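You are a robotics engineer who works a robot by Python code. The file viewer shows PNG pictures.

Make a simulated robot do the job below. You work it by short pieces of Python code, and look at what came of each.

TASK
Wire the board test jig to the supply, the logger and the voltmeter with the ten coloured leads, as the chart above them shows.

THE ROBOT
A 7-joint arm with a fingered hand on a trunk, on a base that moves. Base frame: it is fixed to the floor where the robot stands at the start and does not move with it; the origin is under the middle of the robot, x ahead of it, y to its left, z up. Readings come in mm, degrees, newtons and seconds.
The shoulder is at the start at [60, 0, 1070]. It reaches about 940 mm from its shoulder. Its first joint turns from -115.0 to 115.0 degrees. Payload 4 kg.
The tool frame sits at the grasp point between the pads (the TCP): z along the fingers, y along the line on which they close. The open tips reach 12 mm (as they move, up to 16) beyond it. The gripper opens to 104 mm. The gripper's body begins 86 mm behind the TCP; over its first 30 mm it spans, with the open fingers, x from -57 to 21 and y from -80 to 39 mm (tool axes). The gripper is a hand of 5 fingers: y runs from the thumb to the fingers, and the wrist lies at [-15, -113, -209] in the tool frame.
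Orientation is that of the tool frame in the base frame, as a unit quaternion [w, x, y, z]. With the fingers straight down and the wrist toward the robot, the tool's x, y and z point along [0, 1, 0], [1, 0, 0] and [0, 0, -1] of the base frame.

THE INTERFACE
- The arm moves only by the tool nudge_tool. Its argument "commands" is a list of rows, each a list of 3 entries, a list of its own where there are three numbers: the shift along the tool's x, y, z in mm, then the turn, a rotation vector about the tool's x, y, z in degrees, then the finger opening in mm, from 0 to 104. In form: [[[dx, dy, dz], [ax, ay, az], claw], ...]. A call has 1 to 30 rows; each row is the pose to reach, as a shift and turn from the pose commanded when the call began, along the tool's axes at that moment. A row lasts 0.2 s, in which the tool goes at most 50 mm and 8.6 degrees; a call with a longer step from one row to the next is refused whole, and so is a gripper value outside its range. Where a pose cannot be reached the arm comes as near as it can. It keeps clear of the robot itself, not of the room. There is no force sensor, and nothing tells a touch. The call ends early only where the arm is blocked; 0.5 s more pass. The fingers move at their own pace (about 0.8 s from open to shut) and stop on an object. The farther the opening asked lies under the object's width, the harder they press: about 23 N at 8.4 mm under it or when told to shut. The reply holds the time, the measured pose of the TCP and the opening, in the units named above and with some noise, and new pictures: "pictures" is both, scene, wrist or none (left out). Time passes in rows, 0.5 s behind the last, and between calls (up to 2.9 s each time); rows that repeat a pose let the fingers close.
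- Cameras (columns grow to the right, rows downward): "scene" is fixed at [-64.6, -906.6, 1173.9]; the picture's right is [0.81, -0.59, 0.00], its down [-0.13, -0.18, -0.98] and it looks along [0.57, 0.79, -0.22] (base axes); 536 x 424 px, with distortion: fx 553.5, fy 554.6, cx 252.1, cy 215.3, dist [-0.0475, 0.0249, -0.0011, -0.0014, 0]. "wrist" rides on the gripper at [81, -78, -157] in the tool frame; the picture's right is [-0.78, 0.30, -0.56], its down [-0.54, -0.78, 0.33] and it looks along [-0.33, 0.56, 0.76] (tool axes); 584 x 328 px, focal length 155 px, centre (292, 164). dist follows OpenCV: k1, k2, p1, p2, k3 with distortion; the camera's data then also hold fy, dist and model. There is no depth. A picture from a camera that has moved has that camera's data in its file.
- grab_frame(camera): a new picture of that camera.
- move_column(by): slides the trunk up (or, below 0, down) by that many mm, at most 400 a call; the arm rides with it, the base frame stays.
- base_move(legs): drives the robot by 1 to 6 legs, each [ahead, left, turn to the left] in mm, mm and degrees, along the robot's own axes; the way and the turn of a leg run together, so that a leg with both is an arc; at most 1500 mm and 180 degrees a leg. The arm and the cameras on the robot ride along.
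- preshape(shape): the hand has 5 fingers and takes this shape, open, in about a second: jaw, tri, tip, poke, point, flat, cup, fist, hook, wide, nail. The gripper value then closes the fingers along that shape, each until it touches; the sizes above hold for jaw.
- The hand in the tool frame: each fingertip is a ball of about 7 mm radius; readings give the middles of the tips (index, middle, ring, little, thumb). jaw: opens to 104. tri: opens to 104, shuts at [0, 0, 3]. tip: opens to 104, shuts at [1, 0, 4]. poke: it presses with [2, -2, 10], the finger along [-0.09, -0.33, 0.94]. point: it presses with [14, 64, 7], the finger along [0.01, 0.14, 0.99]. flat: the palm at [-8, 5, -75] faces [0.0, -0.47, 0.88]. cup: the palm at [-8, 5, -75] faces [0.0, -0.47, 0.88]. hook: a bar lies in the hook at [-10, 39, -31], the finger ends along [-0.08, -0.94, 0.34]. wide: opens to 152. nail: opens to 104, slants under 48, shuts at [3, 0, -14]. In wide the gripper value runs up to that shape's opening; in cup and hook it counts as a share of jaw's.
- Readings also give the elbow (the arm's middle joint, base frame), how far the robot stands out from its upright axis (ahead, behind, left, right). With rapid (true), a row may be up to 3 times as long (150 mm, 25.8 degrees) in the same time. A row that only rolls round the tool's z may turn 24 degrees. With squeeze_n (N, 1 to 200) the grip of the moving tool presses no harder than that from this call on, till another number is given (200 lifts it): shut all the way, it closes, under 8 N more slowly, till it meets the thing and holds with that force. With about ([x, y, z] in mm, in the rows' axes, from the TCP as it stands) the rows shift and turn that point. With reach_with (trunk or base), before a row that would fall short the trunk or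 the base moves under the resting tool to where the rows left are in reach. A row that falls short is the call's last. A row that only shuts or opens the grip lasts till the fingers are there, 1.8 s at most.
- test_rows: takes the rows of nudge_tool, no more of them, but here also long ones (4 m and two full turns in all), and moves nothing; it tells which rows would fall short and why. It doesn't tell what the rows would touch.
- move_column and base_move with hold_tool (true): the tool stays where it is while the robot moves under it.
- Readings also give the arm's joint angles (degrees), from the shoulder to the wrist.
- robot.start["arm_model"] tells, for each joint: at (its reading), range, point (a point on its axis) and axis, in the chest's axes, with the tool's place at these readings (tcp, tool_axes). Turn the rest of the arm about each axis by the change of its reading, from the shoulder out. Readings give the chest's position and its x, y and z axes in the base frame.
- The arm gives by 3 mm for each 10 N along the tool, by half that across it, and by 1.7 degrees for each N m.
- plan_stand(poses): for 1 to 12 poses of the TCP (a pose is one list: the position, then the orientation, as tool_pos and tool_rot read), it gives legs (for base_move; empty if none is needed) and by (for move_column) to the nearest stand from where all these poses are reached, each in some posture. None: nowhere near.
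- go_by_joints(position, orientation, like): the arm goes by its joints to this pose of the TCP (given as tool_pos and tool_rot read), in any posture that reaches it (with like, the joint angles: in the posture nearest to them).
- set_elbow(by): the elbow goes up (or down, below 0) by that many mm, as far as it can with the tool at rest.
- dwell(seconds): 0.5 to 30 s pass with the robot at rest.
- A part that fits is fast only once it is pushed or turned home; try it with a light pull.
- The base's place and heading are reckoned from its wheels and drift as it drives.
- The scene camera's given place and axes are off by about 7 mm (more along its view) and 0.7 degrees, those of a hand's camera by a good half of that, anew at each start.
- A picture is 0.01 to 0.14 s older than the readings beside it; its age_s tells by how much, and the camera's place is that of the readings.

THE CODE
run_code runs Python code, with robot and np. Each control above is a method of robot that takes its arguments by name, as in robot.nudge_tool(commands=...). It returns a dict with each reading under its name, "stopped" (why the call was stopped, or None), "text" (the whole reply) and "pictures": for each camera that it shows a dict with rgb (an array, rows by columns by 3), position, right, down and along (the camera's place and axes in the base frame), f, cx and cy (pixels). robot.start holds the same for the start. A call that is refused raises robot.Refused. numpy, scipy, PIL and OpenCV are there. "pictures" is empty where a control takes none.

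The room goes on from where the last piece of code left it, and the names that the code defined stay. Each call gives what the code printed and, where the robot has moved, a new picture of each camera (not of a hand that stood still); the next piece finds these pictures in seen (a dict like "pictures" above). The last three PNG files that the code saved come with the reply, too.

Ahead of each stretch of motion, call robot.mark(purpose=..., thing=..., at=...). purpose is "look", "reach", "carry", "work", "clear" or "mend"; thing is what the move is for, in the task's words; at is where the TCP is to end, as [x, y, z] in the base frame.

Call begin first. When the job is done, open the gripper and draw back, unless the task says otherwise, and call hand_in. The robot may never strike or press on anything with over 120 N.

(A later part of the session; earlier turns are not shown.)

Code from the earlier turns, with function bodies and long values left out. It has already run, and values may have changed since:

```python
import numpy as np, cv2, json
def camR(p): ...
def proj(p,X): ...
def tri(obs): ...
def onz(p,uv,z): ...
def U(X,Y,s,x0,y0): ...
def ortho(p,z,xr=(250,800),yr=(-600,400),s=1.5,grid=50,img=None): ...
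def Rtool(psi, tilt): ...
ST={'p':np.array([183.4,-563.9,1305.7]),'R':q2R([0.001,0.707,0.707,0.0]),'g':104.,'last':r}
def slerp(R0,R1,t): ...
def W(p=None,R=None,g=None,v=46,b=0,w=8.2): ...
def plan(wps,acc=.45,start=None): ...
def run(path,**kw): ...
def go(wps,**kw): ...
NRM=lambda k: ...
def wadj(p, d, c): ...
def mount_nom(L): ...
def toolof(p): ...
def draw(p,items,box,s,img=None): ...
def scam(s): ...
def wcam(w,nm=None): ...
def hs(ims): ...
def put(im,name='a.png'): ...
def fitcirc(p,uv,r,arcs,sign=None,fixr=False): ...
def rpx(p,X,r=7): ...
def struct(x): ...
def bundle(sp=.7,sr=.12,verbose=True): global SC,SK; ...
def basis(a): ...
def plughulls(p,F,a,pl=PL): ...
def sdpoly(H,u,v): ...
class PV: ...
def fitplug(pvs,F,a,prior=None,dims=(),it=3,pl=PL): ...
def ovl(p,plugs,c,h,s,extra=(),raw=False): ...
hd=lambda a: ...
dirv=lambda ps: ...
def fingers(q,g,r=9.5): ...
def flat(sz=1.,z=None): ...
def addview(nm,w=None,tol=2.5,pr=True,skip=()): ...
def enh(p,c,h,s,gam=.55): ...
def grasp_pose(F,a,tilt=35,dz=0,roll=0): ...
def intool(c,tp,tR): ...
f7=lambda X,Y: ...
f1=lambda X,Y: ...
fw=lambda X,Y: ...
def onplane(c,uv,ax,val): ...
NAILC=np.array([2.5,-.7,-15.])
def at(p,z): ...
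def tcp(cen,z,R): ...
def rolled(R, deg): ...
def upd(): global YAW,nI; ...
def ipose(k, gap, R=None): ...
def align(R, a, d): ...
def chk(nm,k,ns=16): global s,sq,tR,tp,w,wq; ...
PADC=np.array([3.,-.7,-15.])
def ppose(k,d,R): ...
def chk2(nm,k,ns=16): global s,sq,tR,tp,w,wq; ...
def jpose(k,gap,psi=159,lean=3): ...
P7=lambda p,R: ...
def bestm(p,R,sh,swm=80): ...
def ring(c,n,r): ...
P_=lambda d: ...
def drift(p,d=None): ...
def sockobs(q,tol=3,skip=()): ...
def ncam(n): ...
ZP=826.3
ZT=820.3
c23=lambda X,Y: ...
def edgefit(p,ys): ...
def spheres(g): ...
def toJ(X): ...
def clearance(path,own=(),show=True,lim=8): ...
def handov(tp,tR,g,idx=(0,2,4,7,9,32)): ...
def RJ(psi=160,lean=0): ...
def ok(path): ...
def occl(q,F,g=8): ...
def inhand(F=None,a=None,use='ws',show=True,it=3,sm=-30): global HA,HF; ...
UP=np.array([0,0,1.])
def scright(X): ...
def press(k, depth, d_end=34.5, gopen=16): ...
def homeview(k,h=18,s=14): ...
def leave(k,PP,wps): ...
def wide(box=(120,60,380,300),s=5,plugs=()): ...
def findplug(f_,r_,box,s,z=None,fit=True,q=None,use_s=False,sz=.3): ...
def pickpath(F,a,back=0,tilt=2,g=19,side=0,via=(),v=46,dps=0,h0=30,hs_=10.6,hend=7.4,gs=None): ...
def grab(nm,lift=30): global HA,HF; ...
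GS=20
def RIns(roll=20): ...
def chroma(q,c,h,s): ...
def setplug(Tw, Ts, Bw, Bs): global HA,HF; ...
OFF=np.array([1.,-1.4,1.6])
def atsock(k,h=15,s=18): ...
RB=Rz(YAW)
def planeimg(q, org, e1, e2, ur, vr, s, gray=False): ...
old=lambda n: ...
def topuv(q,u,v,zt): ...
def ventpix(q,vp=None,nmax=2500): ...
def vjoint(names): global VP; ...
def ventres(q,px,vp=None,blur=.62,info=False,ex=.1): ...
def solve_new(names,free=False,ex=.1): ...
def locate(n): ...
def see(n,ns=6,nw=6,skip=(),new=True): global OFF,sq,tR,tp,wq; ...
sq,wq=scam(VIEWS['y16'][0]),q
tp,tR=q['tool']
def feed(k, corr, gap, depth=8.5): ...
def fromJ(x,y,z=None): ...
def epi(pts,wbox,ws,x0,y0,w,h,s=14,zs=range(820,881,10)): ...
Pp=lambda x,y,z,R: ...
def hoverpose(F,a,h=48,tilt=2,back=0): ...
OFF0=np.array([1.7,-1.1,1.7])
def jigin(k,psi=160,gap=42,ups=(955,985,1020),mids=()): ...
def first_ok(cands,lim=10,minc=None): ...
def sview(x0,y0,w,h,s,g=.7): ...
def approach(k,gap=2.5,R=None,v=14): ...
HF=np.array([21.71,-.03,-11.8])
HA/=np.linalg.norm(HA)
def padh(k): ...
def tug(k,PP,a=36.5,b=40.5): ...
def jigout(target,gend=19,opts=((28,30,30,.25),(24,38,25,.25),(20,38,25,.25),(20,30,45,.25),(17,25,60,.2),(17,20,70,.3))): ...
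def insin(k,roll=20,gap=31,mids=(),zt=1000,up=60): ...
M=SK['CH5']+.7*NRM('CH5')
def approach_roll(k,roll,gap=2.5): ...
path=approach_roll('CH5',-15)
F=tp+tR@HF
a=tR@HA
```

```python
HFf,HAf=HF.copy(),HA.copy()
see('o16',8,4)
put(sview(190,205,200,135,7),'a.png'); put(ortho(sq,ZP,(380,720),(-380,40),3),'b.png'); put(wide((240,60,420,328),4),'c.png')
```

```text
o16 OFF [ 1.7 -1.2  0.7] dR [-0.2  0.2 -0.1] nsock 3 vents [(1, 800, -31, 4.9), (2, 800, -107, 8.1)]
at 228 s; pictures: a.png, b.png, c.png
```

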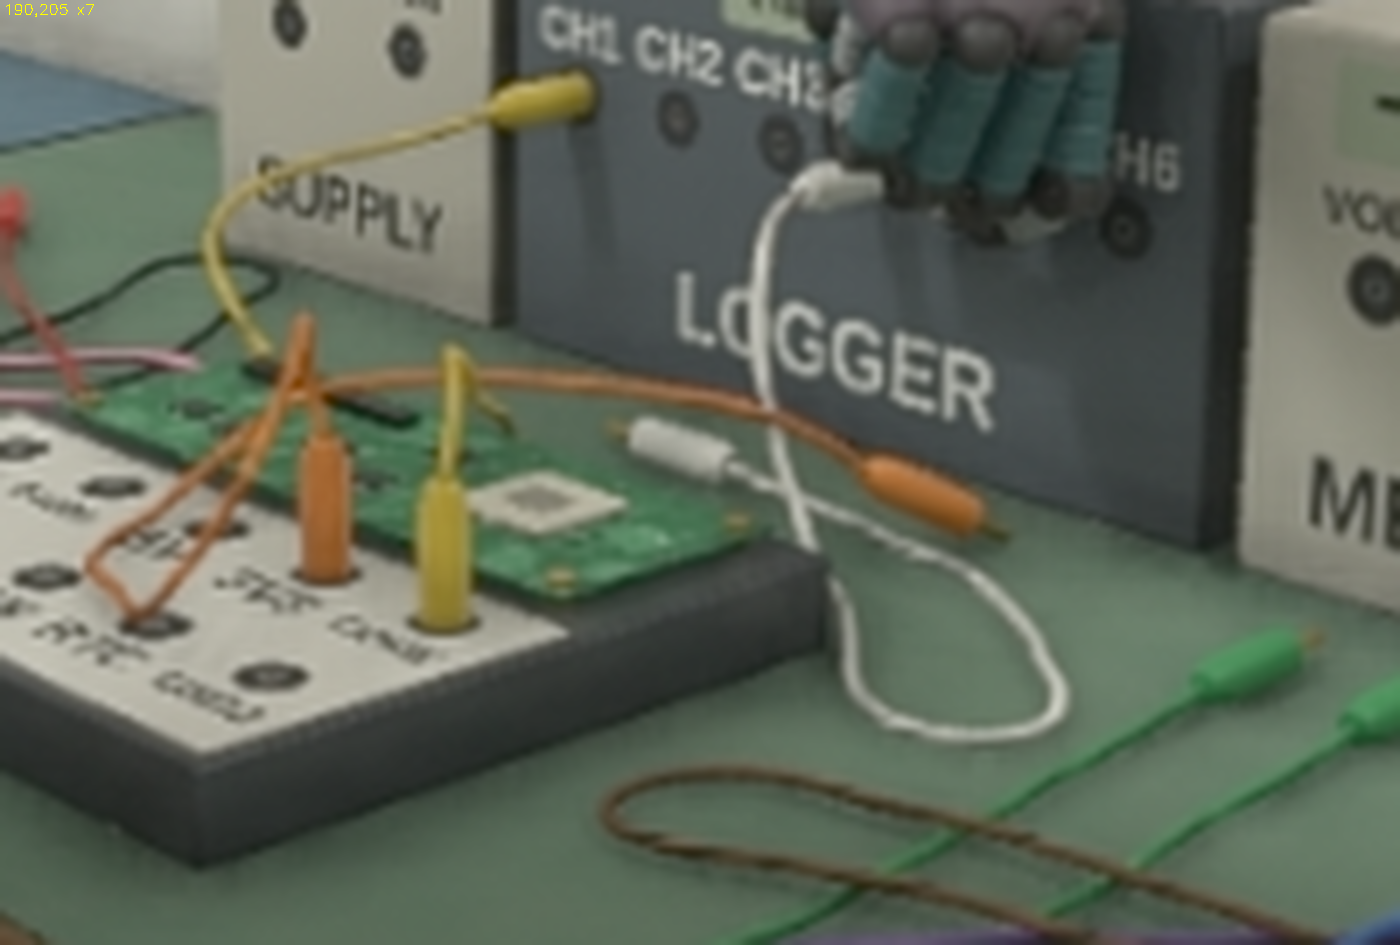

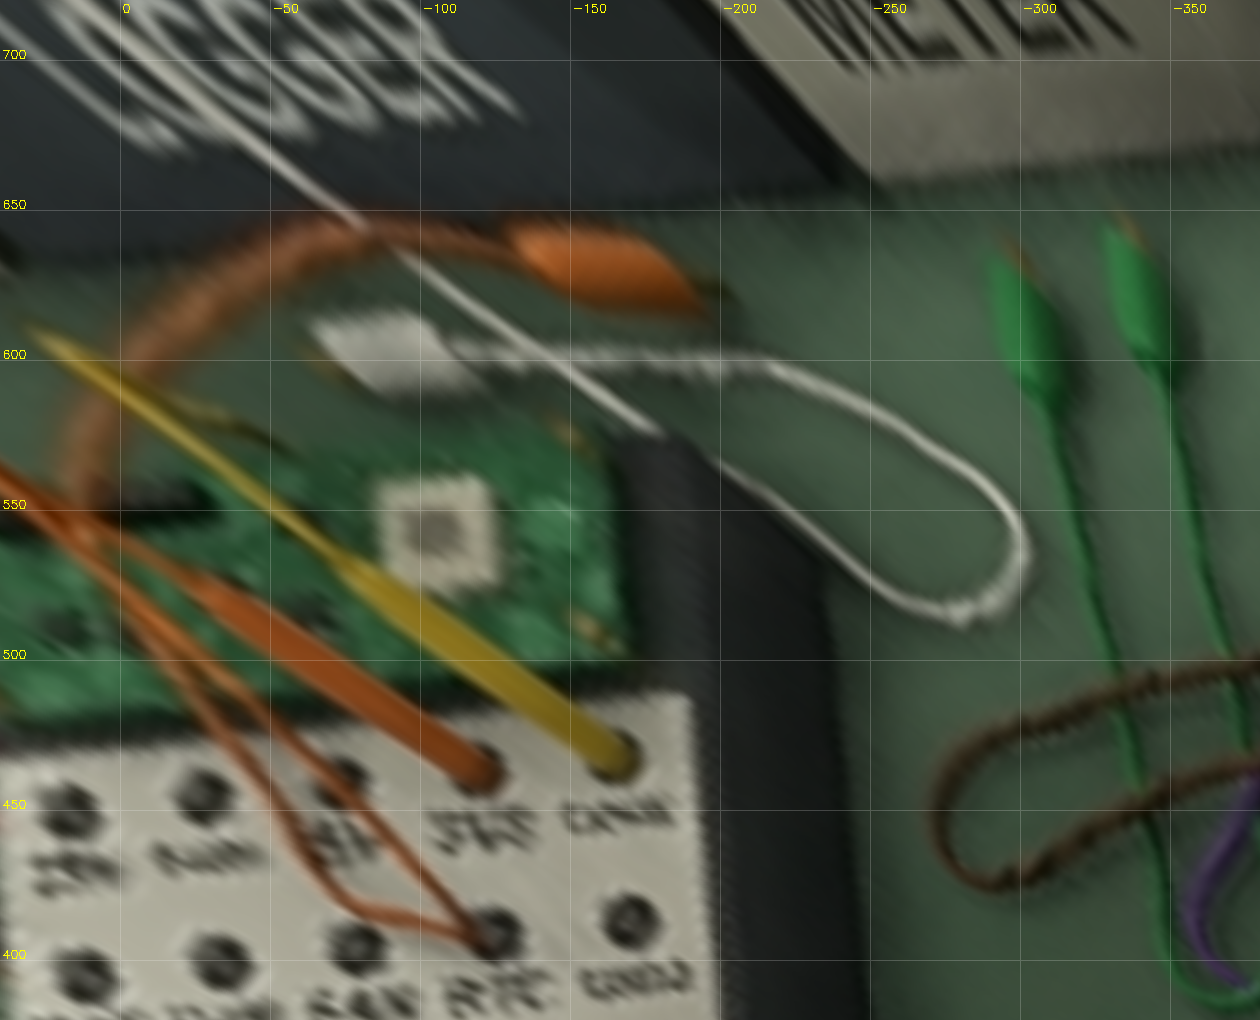

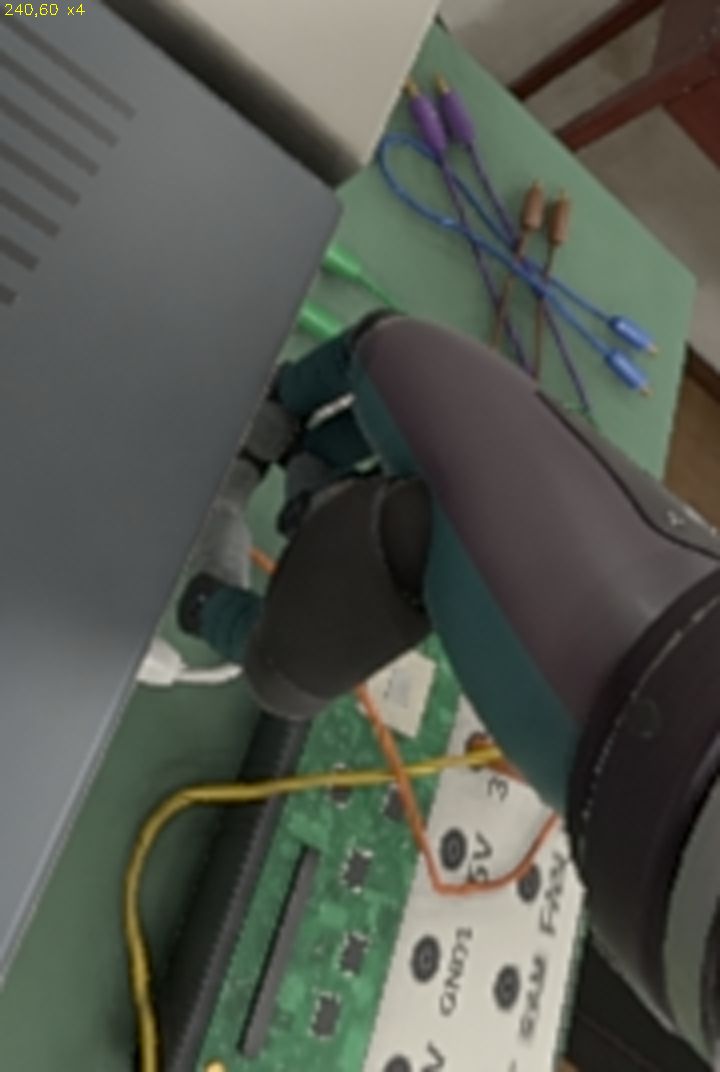

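```python
def orthoJ(q,z,xr,yr,s=2.5,grid=50,gam=.8):
    xs=xr[1]-(np.arange(int((xr[1]-xr[0])*s))+.5)/s; ys=yr[1]-(np.arange(int((yr[1]-yr[0])*s))+.5)/s
    X,Y=np.meshgrid(xs,ys,indexing='ij'); Pn=SK['5V']+np.c_[X.ravel(),Y.ravel(),np.zeros(X.size)]@RB.T; Pn[:,2]=z
    uv=proj(q,Pn)-.5; dep=(Pn-q['position'])@camR(q)[:,2]; uv[dep<5]=-10
    im=cv2.remap((255*(np.clip(q['rgbf'],0,255)/255)**gam).astype(np.uint8),uv[:,0].reshape(X.shape).astype(np.float32),uv[:,1].reshape(X.shape).astype(np.float32),cv2.INTER_CUBIC); ov=im.copy()
    for x in range(int(np.ceil(xr[0]/grid)*grid),int(xr[1]),grid):
        r_=int((xr[1]-x)*s); cv2.line(ov,(0,r_),(im.shape[1],r_),(255,255,255),1)
        for I in (im,ov): cv2.putText(I,str(x),(2,r_-2),0,.45,(255,255,0),1)
    for y in range(int(np.ceil(yr[0]/grid)*grid),int(yr[1]),grid):
        c_=int((yr[1]-y)*s); cv2.line(ov,(c_,0),(c_,im.shape[0]),(255,255,255),1)
        for I in (im,ov): cv2.putText(I,str(y),(c_+2,12),0,.45,(255,255,0),1)
    return cv2.addWeighted(im,.8,ov,.2,0)
put(orthoJ(sq,823,(-150,250),(-470,20),2.8),'a.png')
put(epi([(255,553),(365,695),(400,770),(440,885),(500,885),(555,820)],(240,60),4,195,240,140,65,11,zs=range(820,901,10)),'b.png')
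print(toJ(onz(sq,U(1008,537,7,190,205),822.3)))
```

```text
(255, 553) [[137.0, -79.0], [145.0, -75.0], [156.0, -71.0], [166.0, -67.0]]
(365, 695) [[53.0, -44.0], [67.0, -43.0], [84.0, -42.0], [101.0, -40.0]]
(400, 770) [[19.0, -20.0], [36.0, -21.0], [55.0, -21.0], [75.0, -22.0]]
(440, 885) [[-24.0, 19.0], [-5.0, 16.0], [18.0, 13.0], [41.0, 9.0]]
(500, 885) [[-64.0, 9.0], [-42.0, 7.0], [-15.0, 4.0], [11.0, 1.0]]
(555, 820) [[-94.0, -31.0], [-70.0, -31.0], [-41.0, -30.0], [-13.0, -30.0]]
[195.93 -92.07 -23.75]
at 228 s; pictures: a.png, b.png
```

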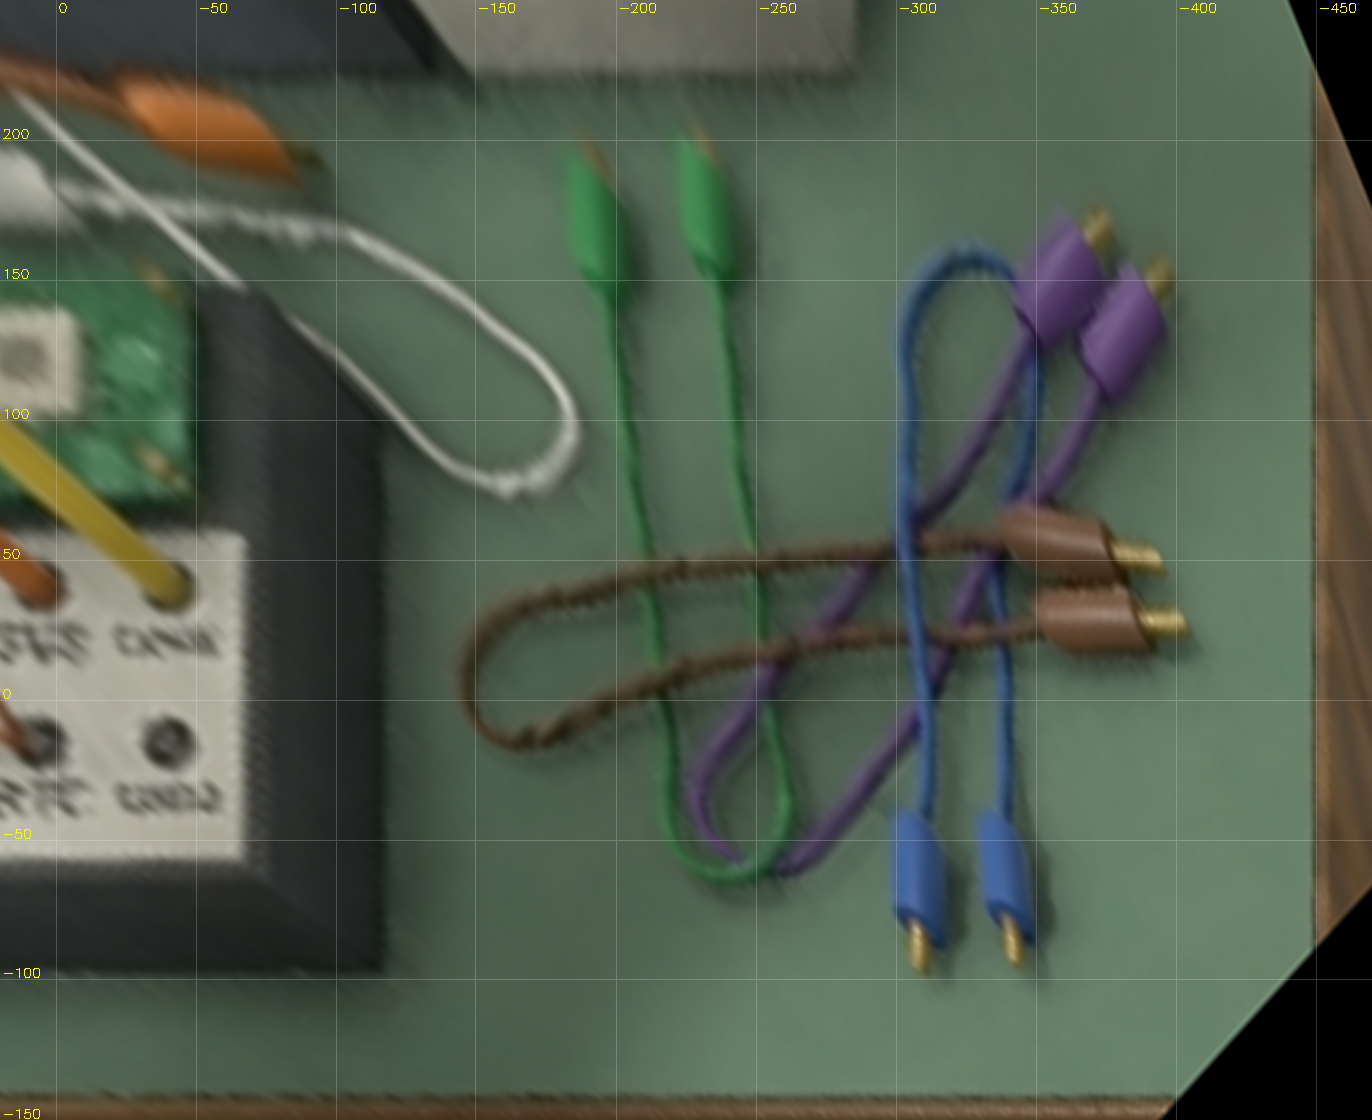

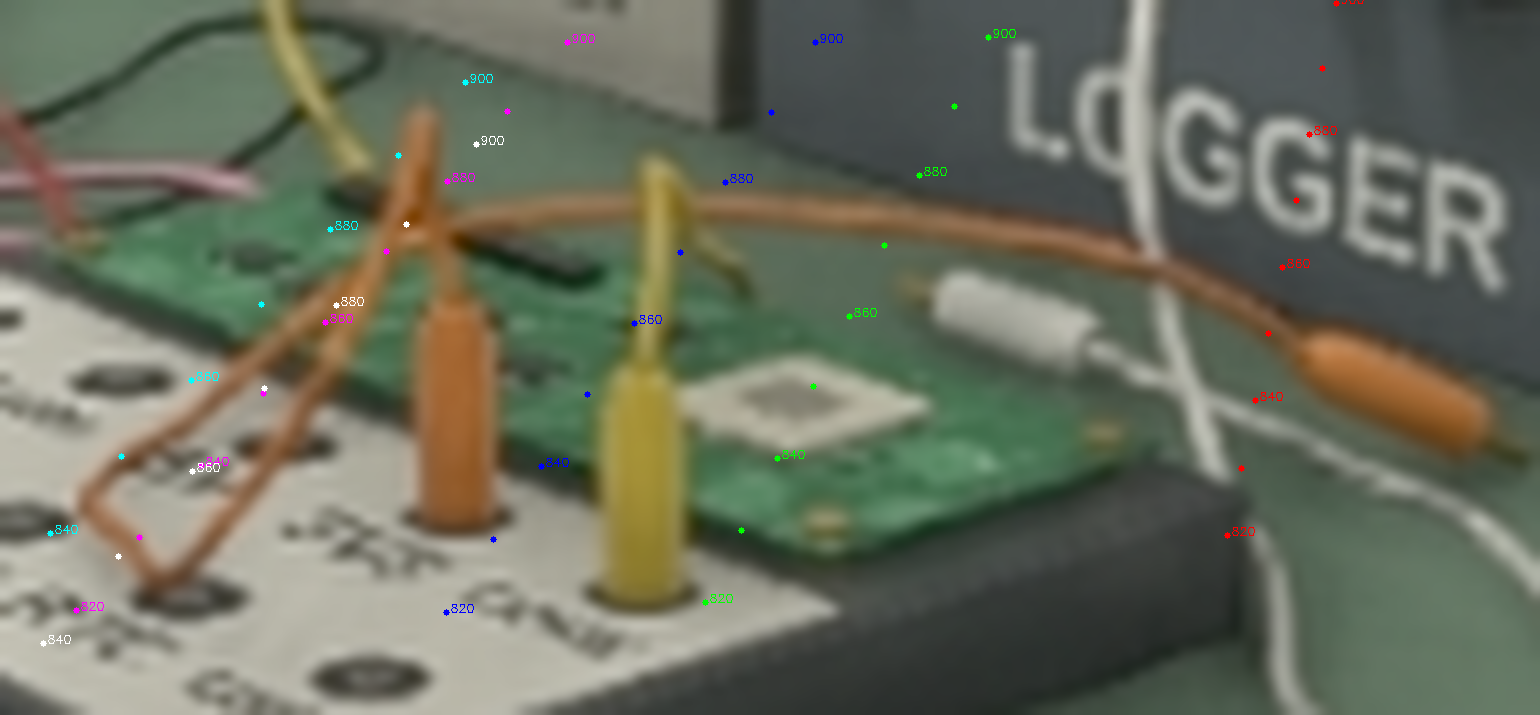

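```python
Pg=onz(wq,U(365,695,4,240,60),873.7); Pr=onz(wq,U(255,553,4,240,60),851); d=(Pr-Pg)/np.linalg.norm(Pr-Pg); print(toJ(Pg),toJ(Pr),hd(d)-YAW)
Q=Pg+10*d*[1,1,0]+[0,0,-2]
Rq=Rtool(YAW-34,0); T=lambda z:at(Q,z)-Rq@PADC-OFF0
p,R=ST['p'],ST['R']
path=plan([W(p+NRM('CH5')*22+UP*18,R,8,v=25,b=14),W(T(915)+dirv(YAW)*8,slerp(R,Rq,.92),16,b=20),W(T(880),Rq,16,v=16,b=3),W(T(Q[2]-.8),Rq,16,v=6)])
ok(path); clearance(path,lim=12)
robot.mark(purpose='mend',thing='orange lead, by its cord',at=[float(v) for v in path[-1][0]])
run(path,squeeze_n=200)
see('o17',3,3)
put(hs([ovl(wq,[],Q,30,11,[('pt',[Q],(255,0,0))]),ovl(sq,[],Q,30,11,[('pt',[Q],(255,0,0))])]))
```

```text
[ 95.67 -40.71  27.65] [151.13 -72.87   4.95] -30.104543586064384
10 rows; near: {'board': (7.8, 9, (3, 15, -14)), 'CH4': (8.8, 0, (1, -30, -13))}
t=230.7 cmd=[ 531.6 -154.4  854.2] d=[ 1.  -1.8  0.4] dr=[ 0.   0.5 -0.5] gw=15.5 idx=[  3.   14.6 -13.1] th=[  2.1 -15.7 -15.5] q=[ 29  83  58  81  95 -96 -13] ch=1201.6 
o17 OFF [ 1.2 -1.2  1.7] dR [ 0.   0.4 -0.3] nsock 2 vents []
at 231 s; pictures: scene, wrist, a.png
```

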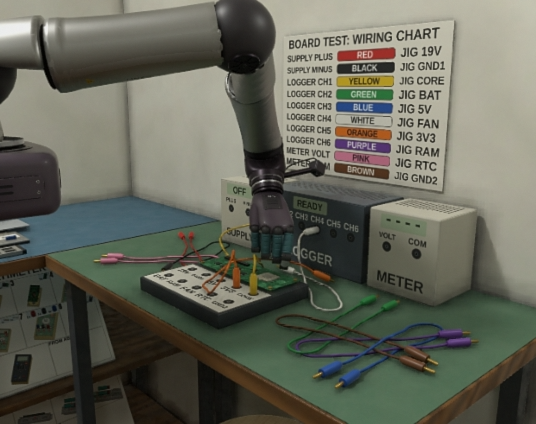

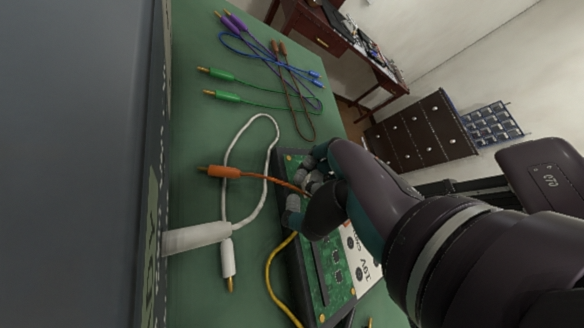

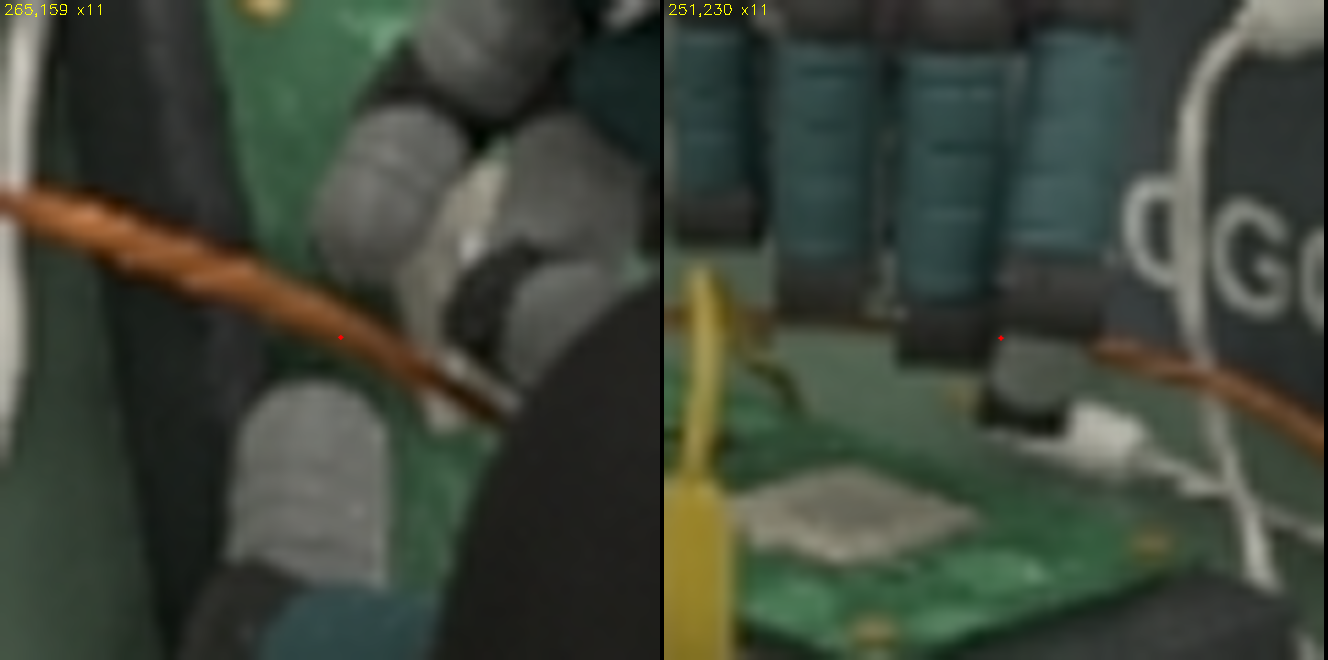

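```python
p=ST['p']; R=ST['R']
run([(p,R,0.),(p,R,0.)],squeeze_n=7)
R2=Rtool(YAW-55,0)
path=plan([W(Pp(108,-62,975,R),slerp(R,R2,.2),0,v=22,b=45),W(Pp(112,-282,972,R2),R2,0,v=30)])
ok(path); clearance(path,lim=12)
robot.mark(purpose='mend',thing='orange plug, to a free spot for a new grip',at=[float(v) for v in path[-1][0]])
run(path,squeeze_n=9)
see('o18',2,2)
put(sview(190,180,260,180,5.5),'a.png'); put(wide((180,60,420,300),4),'b.png')
```

```text
t=232.6 cmd=[ 531.6 -154.4  854.2] d=[ 1.  -1.9  0.3] dr=[ 0.   0.5 -0.4] gw=0.2 idx=[  5.7   3.9 -14.1] th=[  2.9  -9.9 -15.5] q=[ 29  83  58  81  95 -96 -13] ch=1201.6 
13 rows; near: {}
t=236.7 cmd=[ 564.7 -387.8  955.3] d=[-0.3 -1.   1.4] dr=[-0.   0.3  0. ] gw=0.2 idx=[  4.    3.8 -13.8] th=[  2.9  -9.1 -16. ] q=[  42   75   54   58  102 -100  -34] ch=1202.4 
o18 OFF [ 1.  -1.2  1. ] dR [0.  0.1 0.2] nsock 4 vents []
at 237 s; pictures: scene, wrist, a.png, b.png
```

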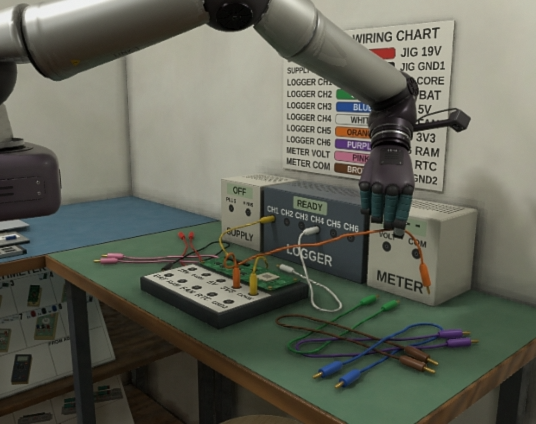

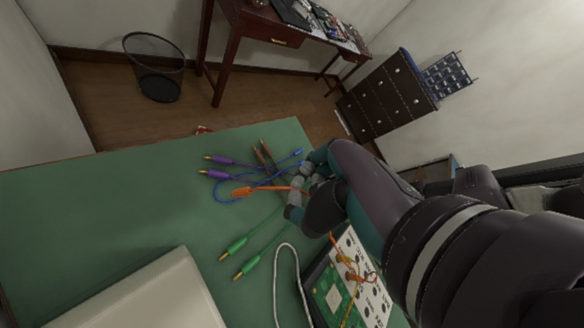

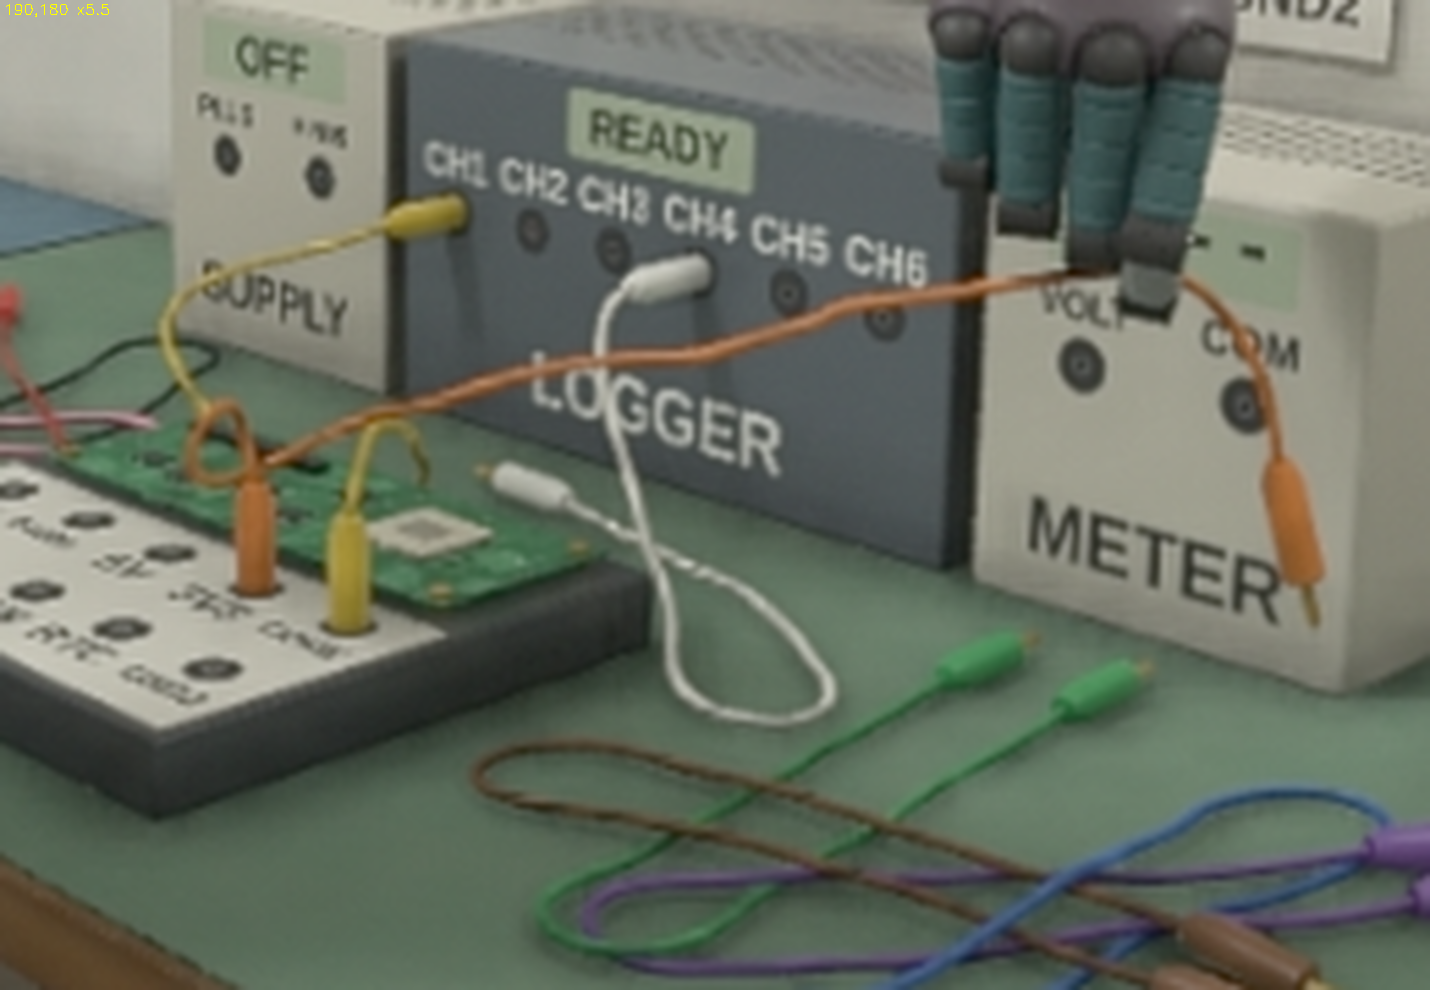

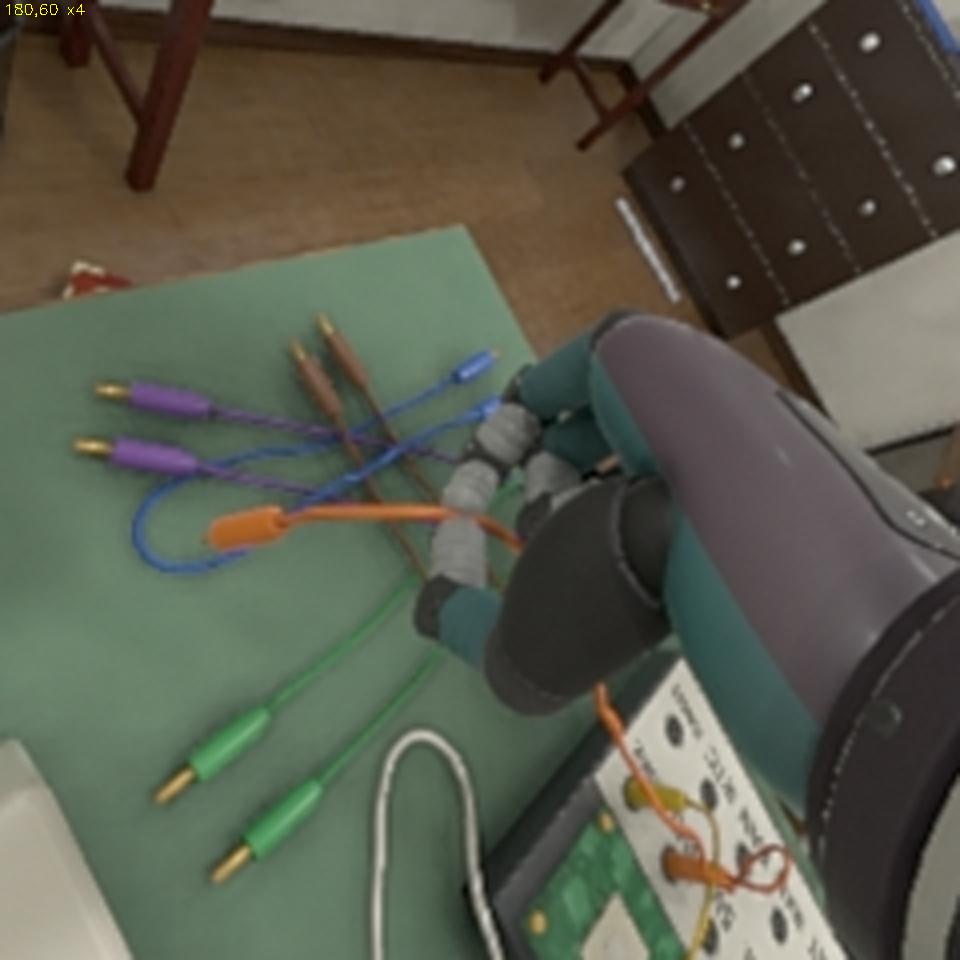

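```python
Tt,e=tri([(wq,U(205,540,4,180,60)),(sq,U(1315,625,5.5,190,180))]); pad=tp+tR@PADC; off=toJ(Tt)-toJ(pad); print(off,e)
td=np.array([122,-297])-off[:2]; zt=ZT-off[2]; print(td,zt)
path=plan([W(Pp(td[0],td[1],zt,R2),R2,0,v=20,b=8),W(Pp(52,-203,846,R2),R2,0,v=18)])
ok(path); clearance(path,lim=12)
run(path)
see('o19',2,3)
put(sview(260,240,230,150,6),'a.png'); put(wide((180,80,380,280),5),'b.png')
```

```text
[ 38.65 -33.63 -98.11] [array([-0.26, -0.17]), array([-0.31, -0.06])]
[  83.35 -263.37] 918.4100716882973
10 rows; near: {}
t=239.2 cmd=[ 497.2 -315.4  830. ] d=[-0.5 -0.1  1.2] dr=[-0.1  0.3  0. ] gw=0.2 idx=[  4.    3.8 -13.8] th=[  2.9  -9.1 -16. ] q=[ 44  83  51  77  99 -90 -14] ch=1200.6 
o19 OFF [-0.2 -0.9  1.5] dR [-0.1  0.1  0.2] nsock 0 vents []
at 239 s; pictures: scene, wrist, a.png, b.png
```

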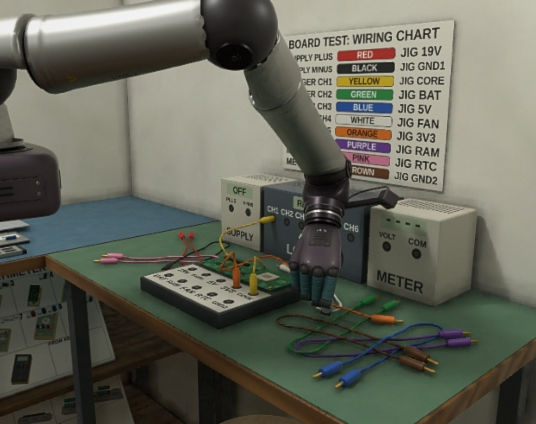

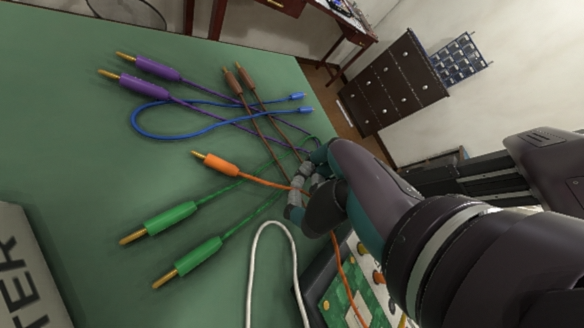

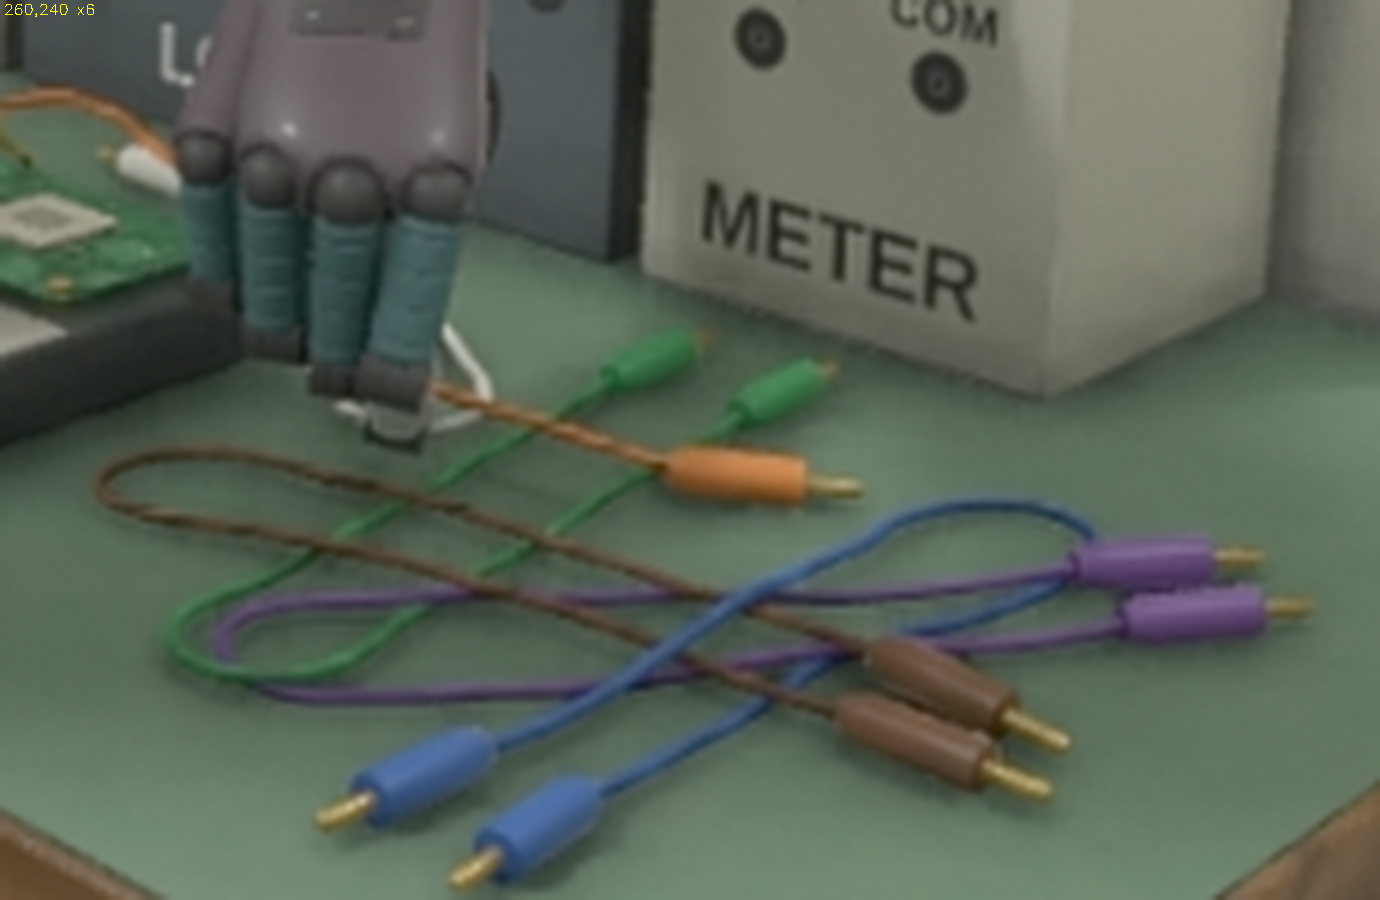

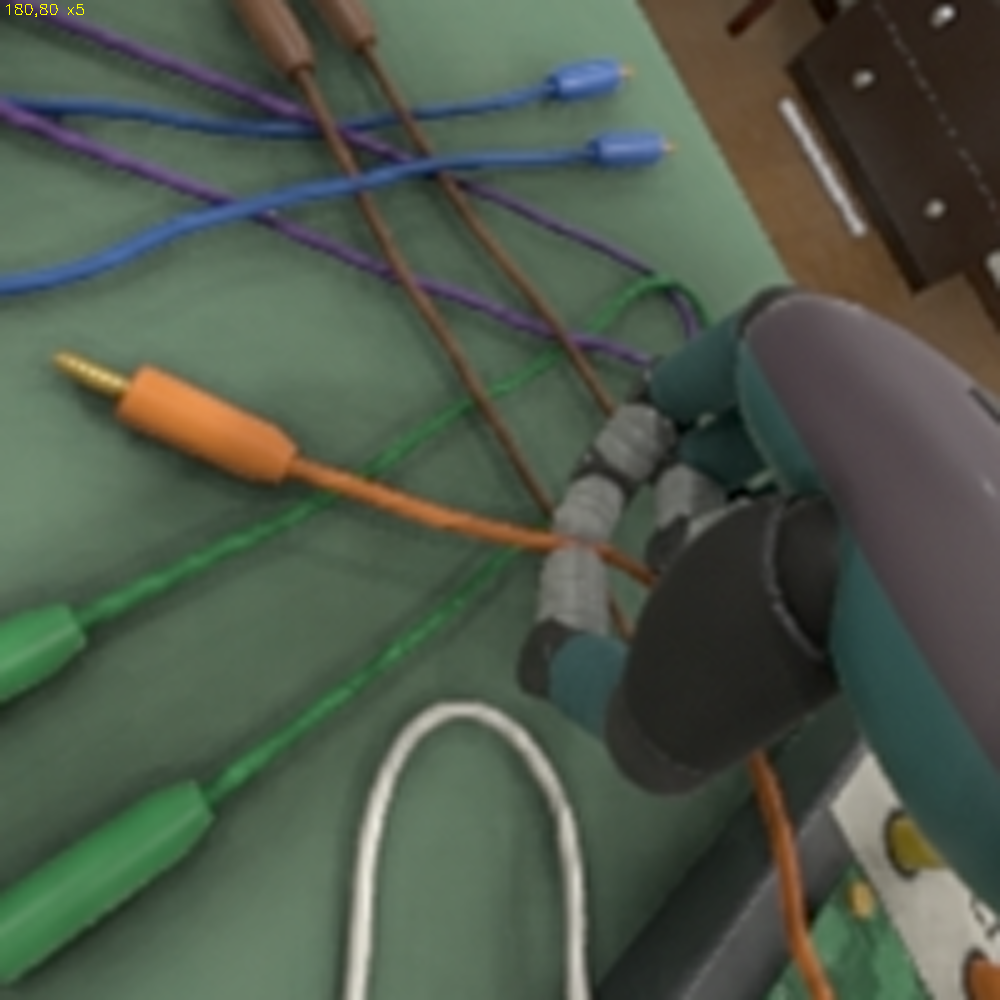

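```python
F1,a1=findplug((135,388),(298,467),(180,80),5,use_s=True); print(toJ(F1))
ph,Rh=hoverpose(F1,a1,h=36)
p=ST['p']; R=ST['R']
path=[(p,R,19.)]+plan([W(p+[0,0,20]+(ph-p)*[.15,.15,0],R,19,v=20,b=14),W(ph,Rh,19,v=25)],start=dict(p=p,R=R,g=19.))
ok(path); clearance(path,lim=12)
robot.mark(purpose='reach',thing='orange lead, second plug',at=[float(v) for v in ph])
run(path,squeeze_n=200)
see('o20',4,4)
put(hs([ovl(wq,[(F1,a1)],F1-10*a1,30,11),ovl(sq,[(F1,a1)],F1-10*a1,30,11)]))
```

```text
F [ 574.74 -384.97  826.29] hd -44.5 az -0.075 [8.4, 8.2]
[ 118.96 -276.78  -19.76]
6 rows; near: {}
t=241.5 cmd=[ 557.1 -368.9  839.6] d=[ 0.  -1.   0.2] dr=[ 0.4  0.5 -0.3] gw=20.1 idx=[  2.7  17.1 -14.5] th=[  3.4 -18.3 -15.4] q=[ 41  85  50  61  96 -90 -28] ch=1200.6 
o20 OFF [-0.2 -0.3  1.6] dR [ 0.3  0.6 -0.1] nsock 0 vents []
at 242 s; pictures: scene, wrist, a.png
```

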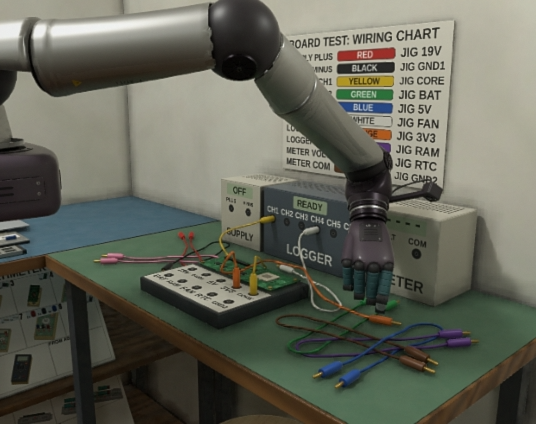

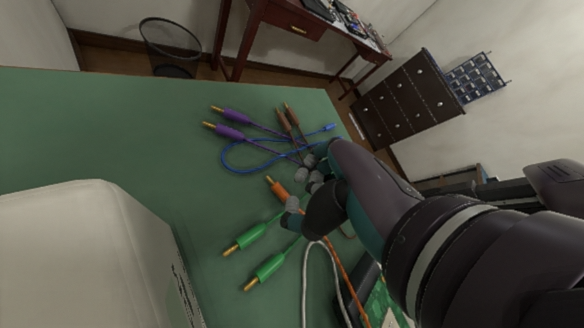

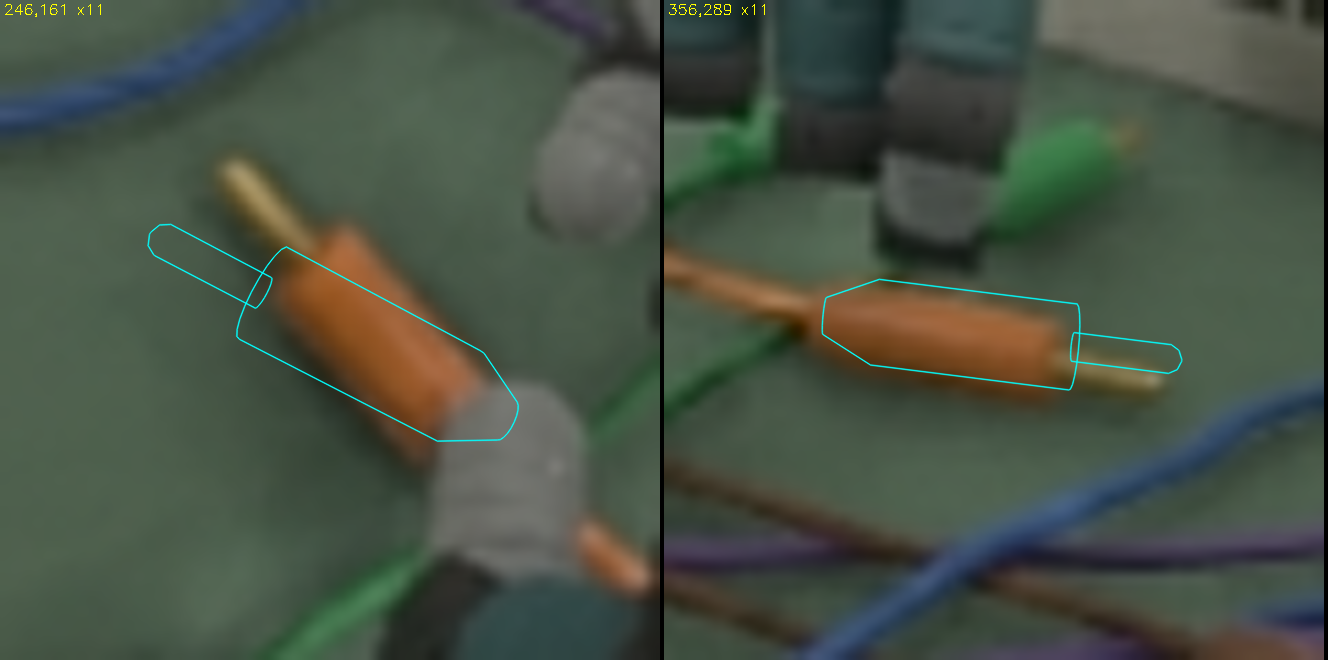

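```python
F1,a1=findplug((312,258),(480,450),(246,161),11,use_s=True); print(toJ(F1))
put(hs([ovl(wq,[(F1,a1)],F1-10*a1,30,11),ovl(sq,[(F1,a1)],F1-10*a1,30,11)]),'b.png')
def pickpath(F,a,back=0,tilt=2,g=19,side=0,via=(),v=46,dps=0,h0=30,hs_=10.6,hend=7.4,gs=None,roll=0):
    global GSU
    GSU=gs or GS
    ps=hd(a); R=rolled(Rtool(ps+dps,tilt),roll); a=dirv(ps); c=F-GSU*a+side*dirv(ps-90)
    T=lambda cen,h:at(cen,ZT+h)-R@NAILC-OFF
    cb=c-back*a
    w=list(via)+[W(T(cb,h0),R,g,b=10,v=v)]
    if back: w+=[W(T(cb,hs_+.4),R,g,v=10,b=2),W(T(c,hs_),R,g,v=8,b=1)]
    else: w+=[W(T(c,max(12,hend+3)),R,g,v=10,b=1)]
    w+=[W(T(c,hend),R,g,v=3)]
    return plan(w)
def grab(nm,lift=30,sq_=5):
    global HF,HA
    p=ST['p']; R=ST['R']
    run([(p,R,0.),(p,R,0.)],squeeze_n=sq_)
    go([W(p+[0,0,lift],None,0,v=9)])
    see(nm,5,7)
    HF=np.array([3.+GSU,-1,-11.5]); HA=np.array([1.,0,0])
for px in ((290,650),(430,565),(600,430),(655,375)):
    print((Rtool(hd(a1),0).T@(onz(wq,U(*px,11,246,161),822.4)-F1)).round(0))
```

```text
F [ 567.64 -387.19  826.45] hd -64.1 az -0.01 [5.7, 6.1]
[ 111.67 -278.27  -19.6 ]
[-30. -33.   4.]
[-37. -13.   4.]
[-45.  18.   4.]
[-46.  30.   4.]
at 242 s; pictures: b.png
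```

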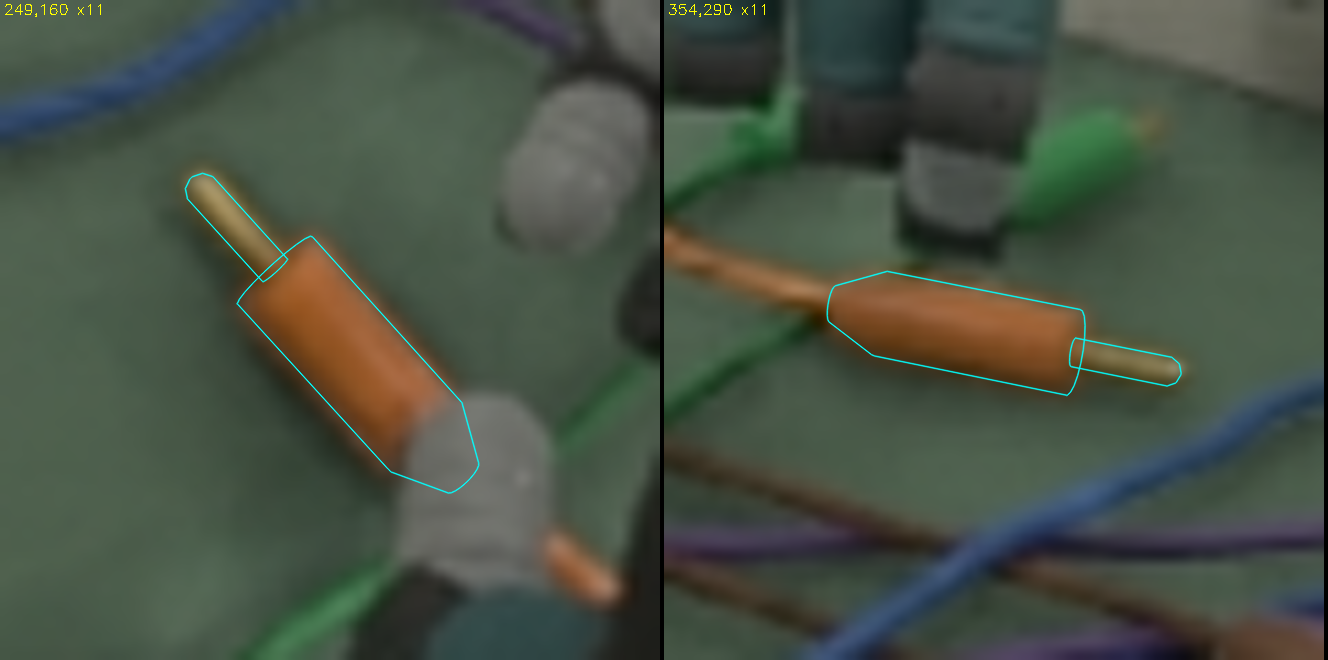

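```python
path=pickpath(F1,a1,h0=22,hend=7.5,gs=22.5,roll=-4); ok(path); clearance(path,lim=12)
robot.mark(purpose='reach',thing='orange lead, second plug',at=[float(v) for v in path[-1][0]])
run(path)
robot.mark(purpose='carry',thing='orange plug to logger CH5',at=[float(v) for v in SK['CH5']+NRM('CH5')*25])
grab('o21')
F,a=inhand()
```

```text
7 rows; near: {'bench': (-1.7, 6, (3, 16, -14))}
t=243.3 cmd=[ 557.5 -364.7  811.1] d=[-0.7 -1.8  2.6] dr=[ 0.1  0.4 -0.3] gw=20.1 idx=[  2.7  17.1 -14.5] th=[  3.4 -18.3 -15.4] q=[ 40  90  52  51 103 -92 -18] ch=1200.7 
t=245.0 cmd=[ 557.5 -364.7  811.1] d=[-0.2 -1.8  2.3] dr=[ 0.1  0.4 -0.3] gw=10.6 idx=[  3.4  11.2 -15.3] th=[  2.2 -12.4 -16.5] q=[ 40  90  52  51 103 -92 -18] ch=1200.6 
t=246.3 cmd=[ 557.5 -364.7  841.1] d=[-2.2  0.6  1.3] dr=[ 0.3  0.3 -0.2] gw=9.9 idx=[  4.5  11.3 -14.8] th=[  2.2 -12.4 -16.5] q=[ 41  87  53  54 104 -94 -17] ch=1200.6 
o21 OFF [-0.5 -0.9  1.9] dR [0.2 0.4 0. ] nsock 0 vents []
HF [ 23.98  -1.82 -11.49] HA [ 0.99 -0.08  0.07] tip [ 38.9   -3.02 -10.46] sd [0.18 0.18 0.25 0.26 0.39] [10.4, 7.0]
at 246 s; pictures: scene, wrist, a.png
```

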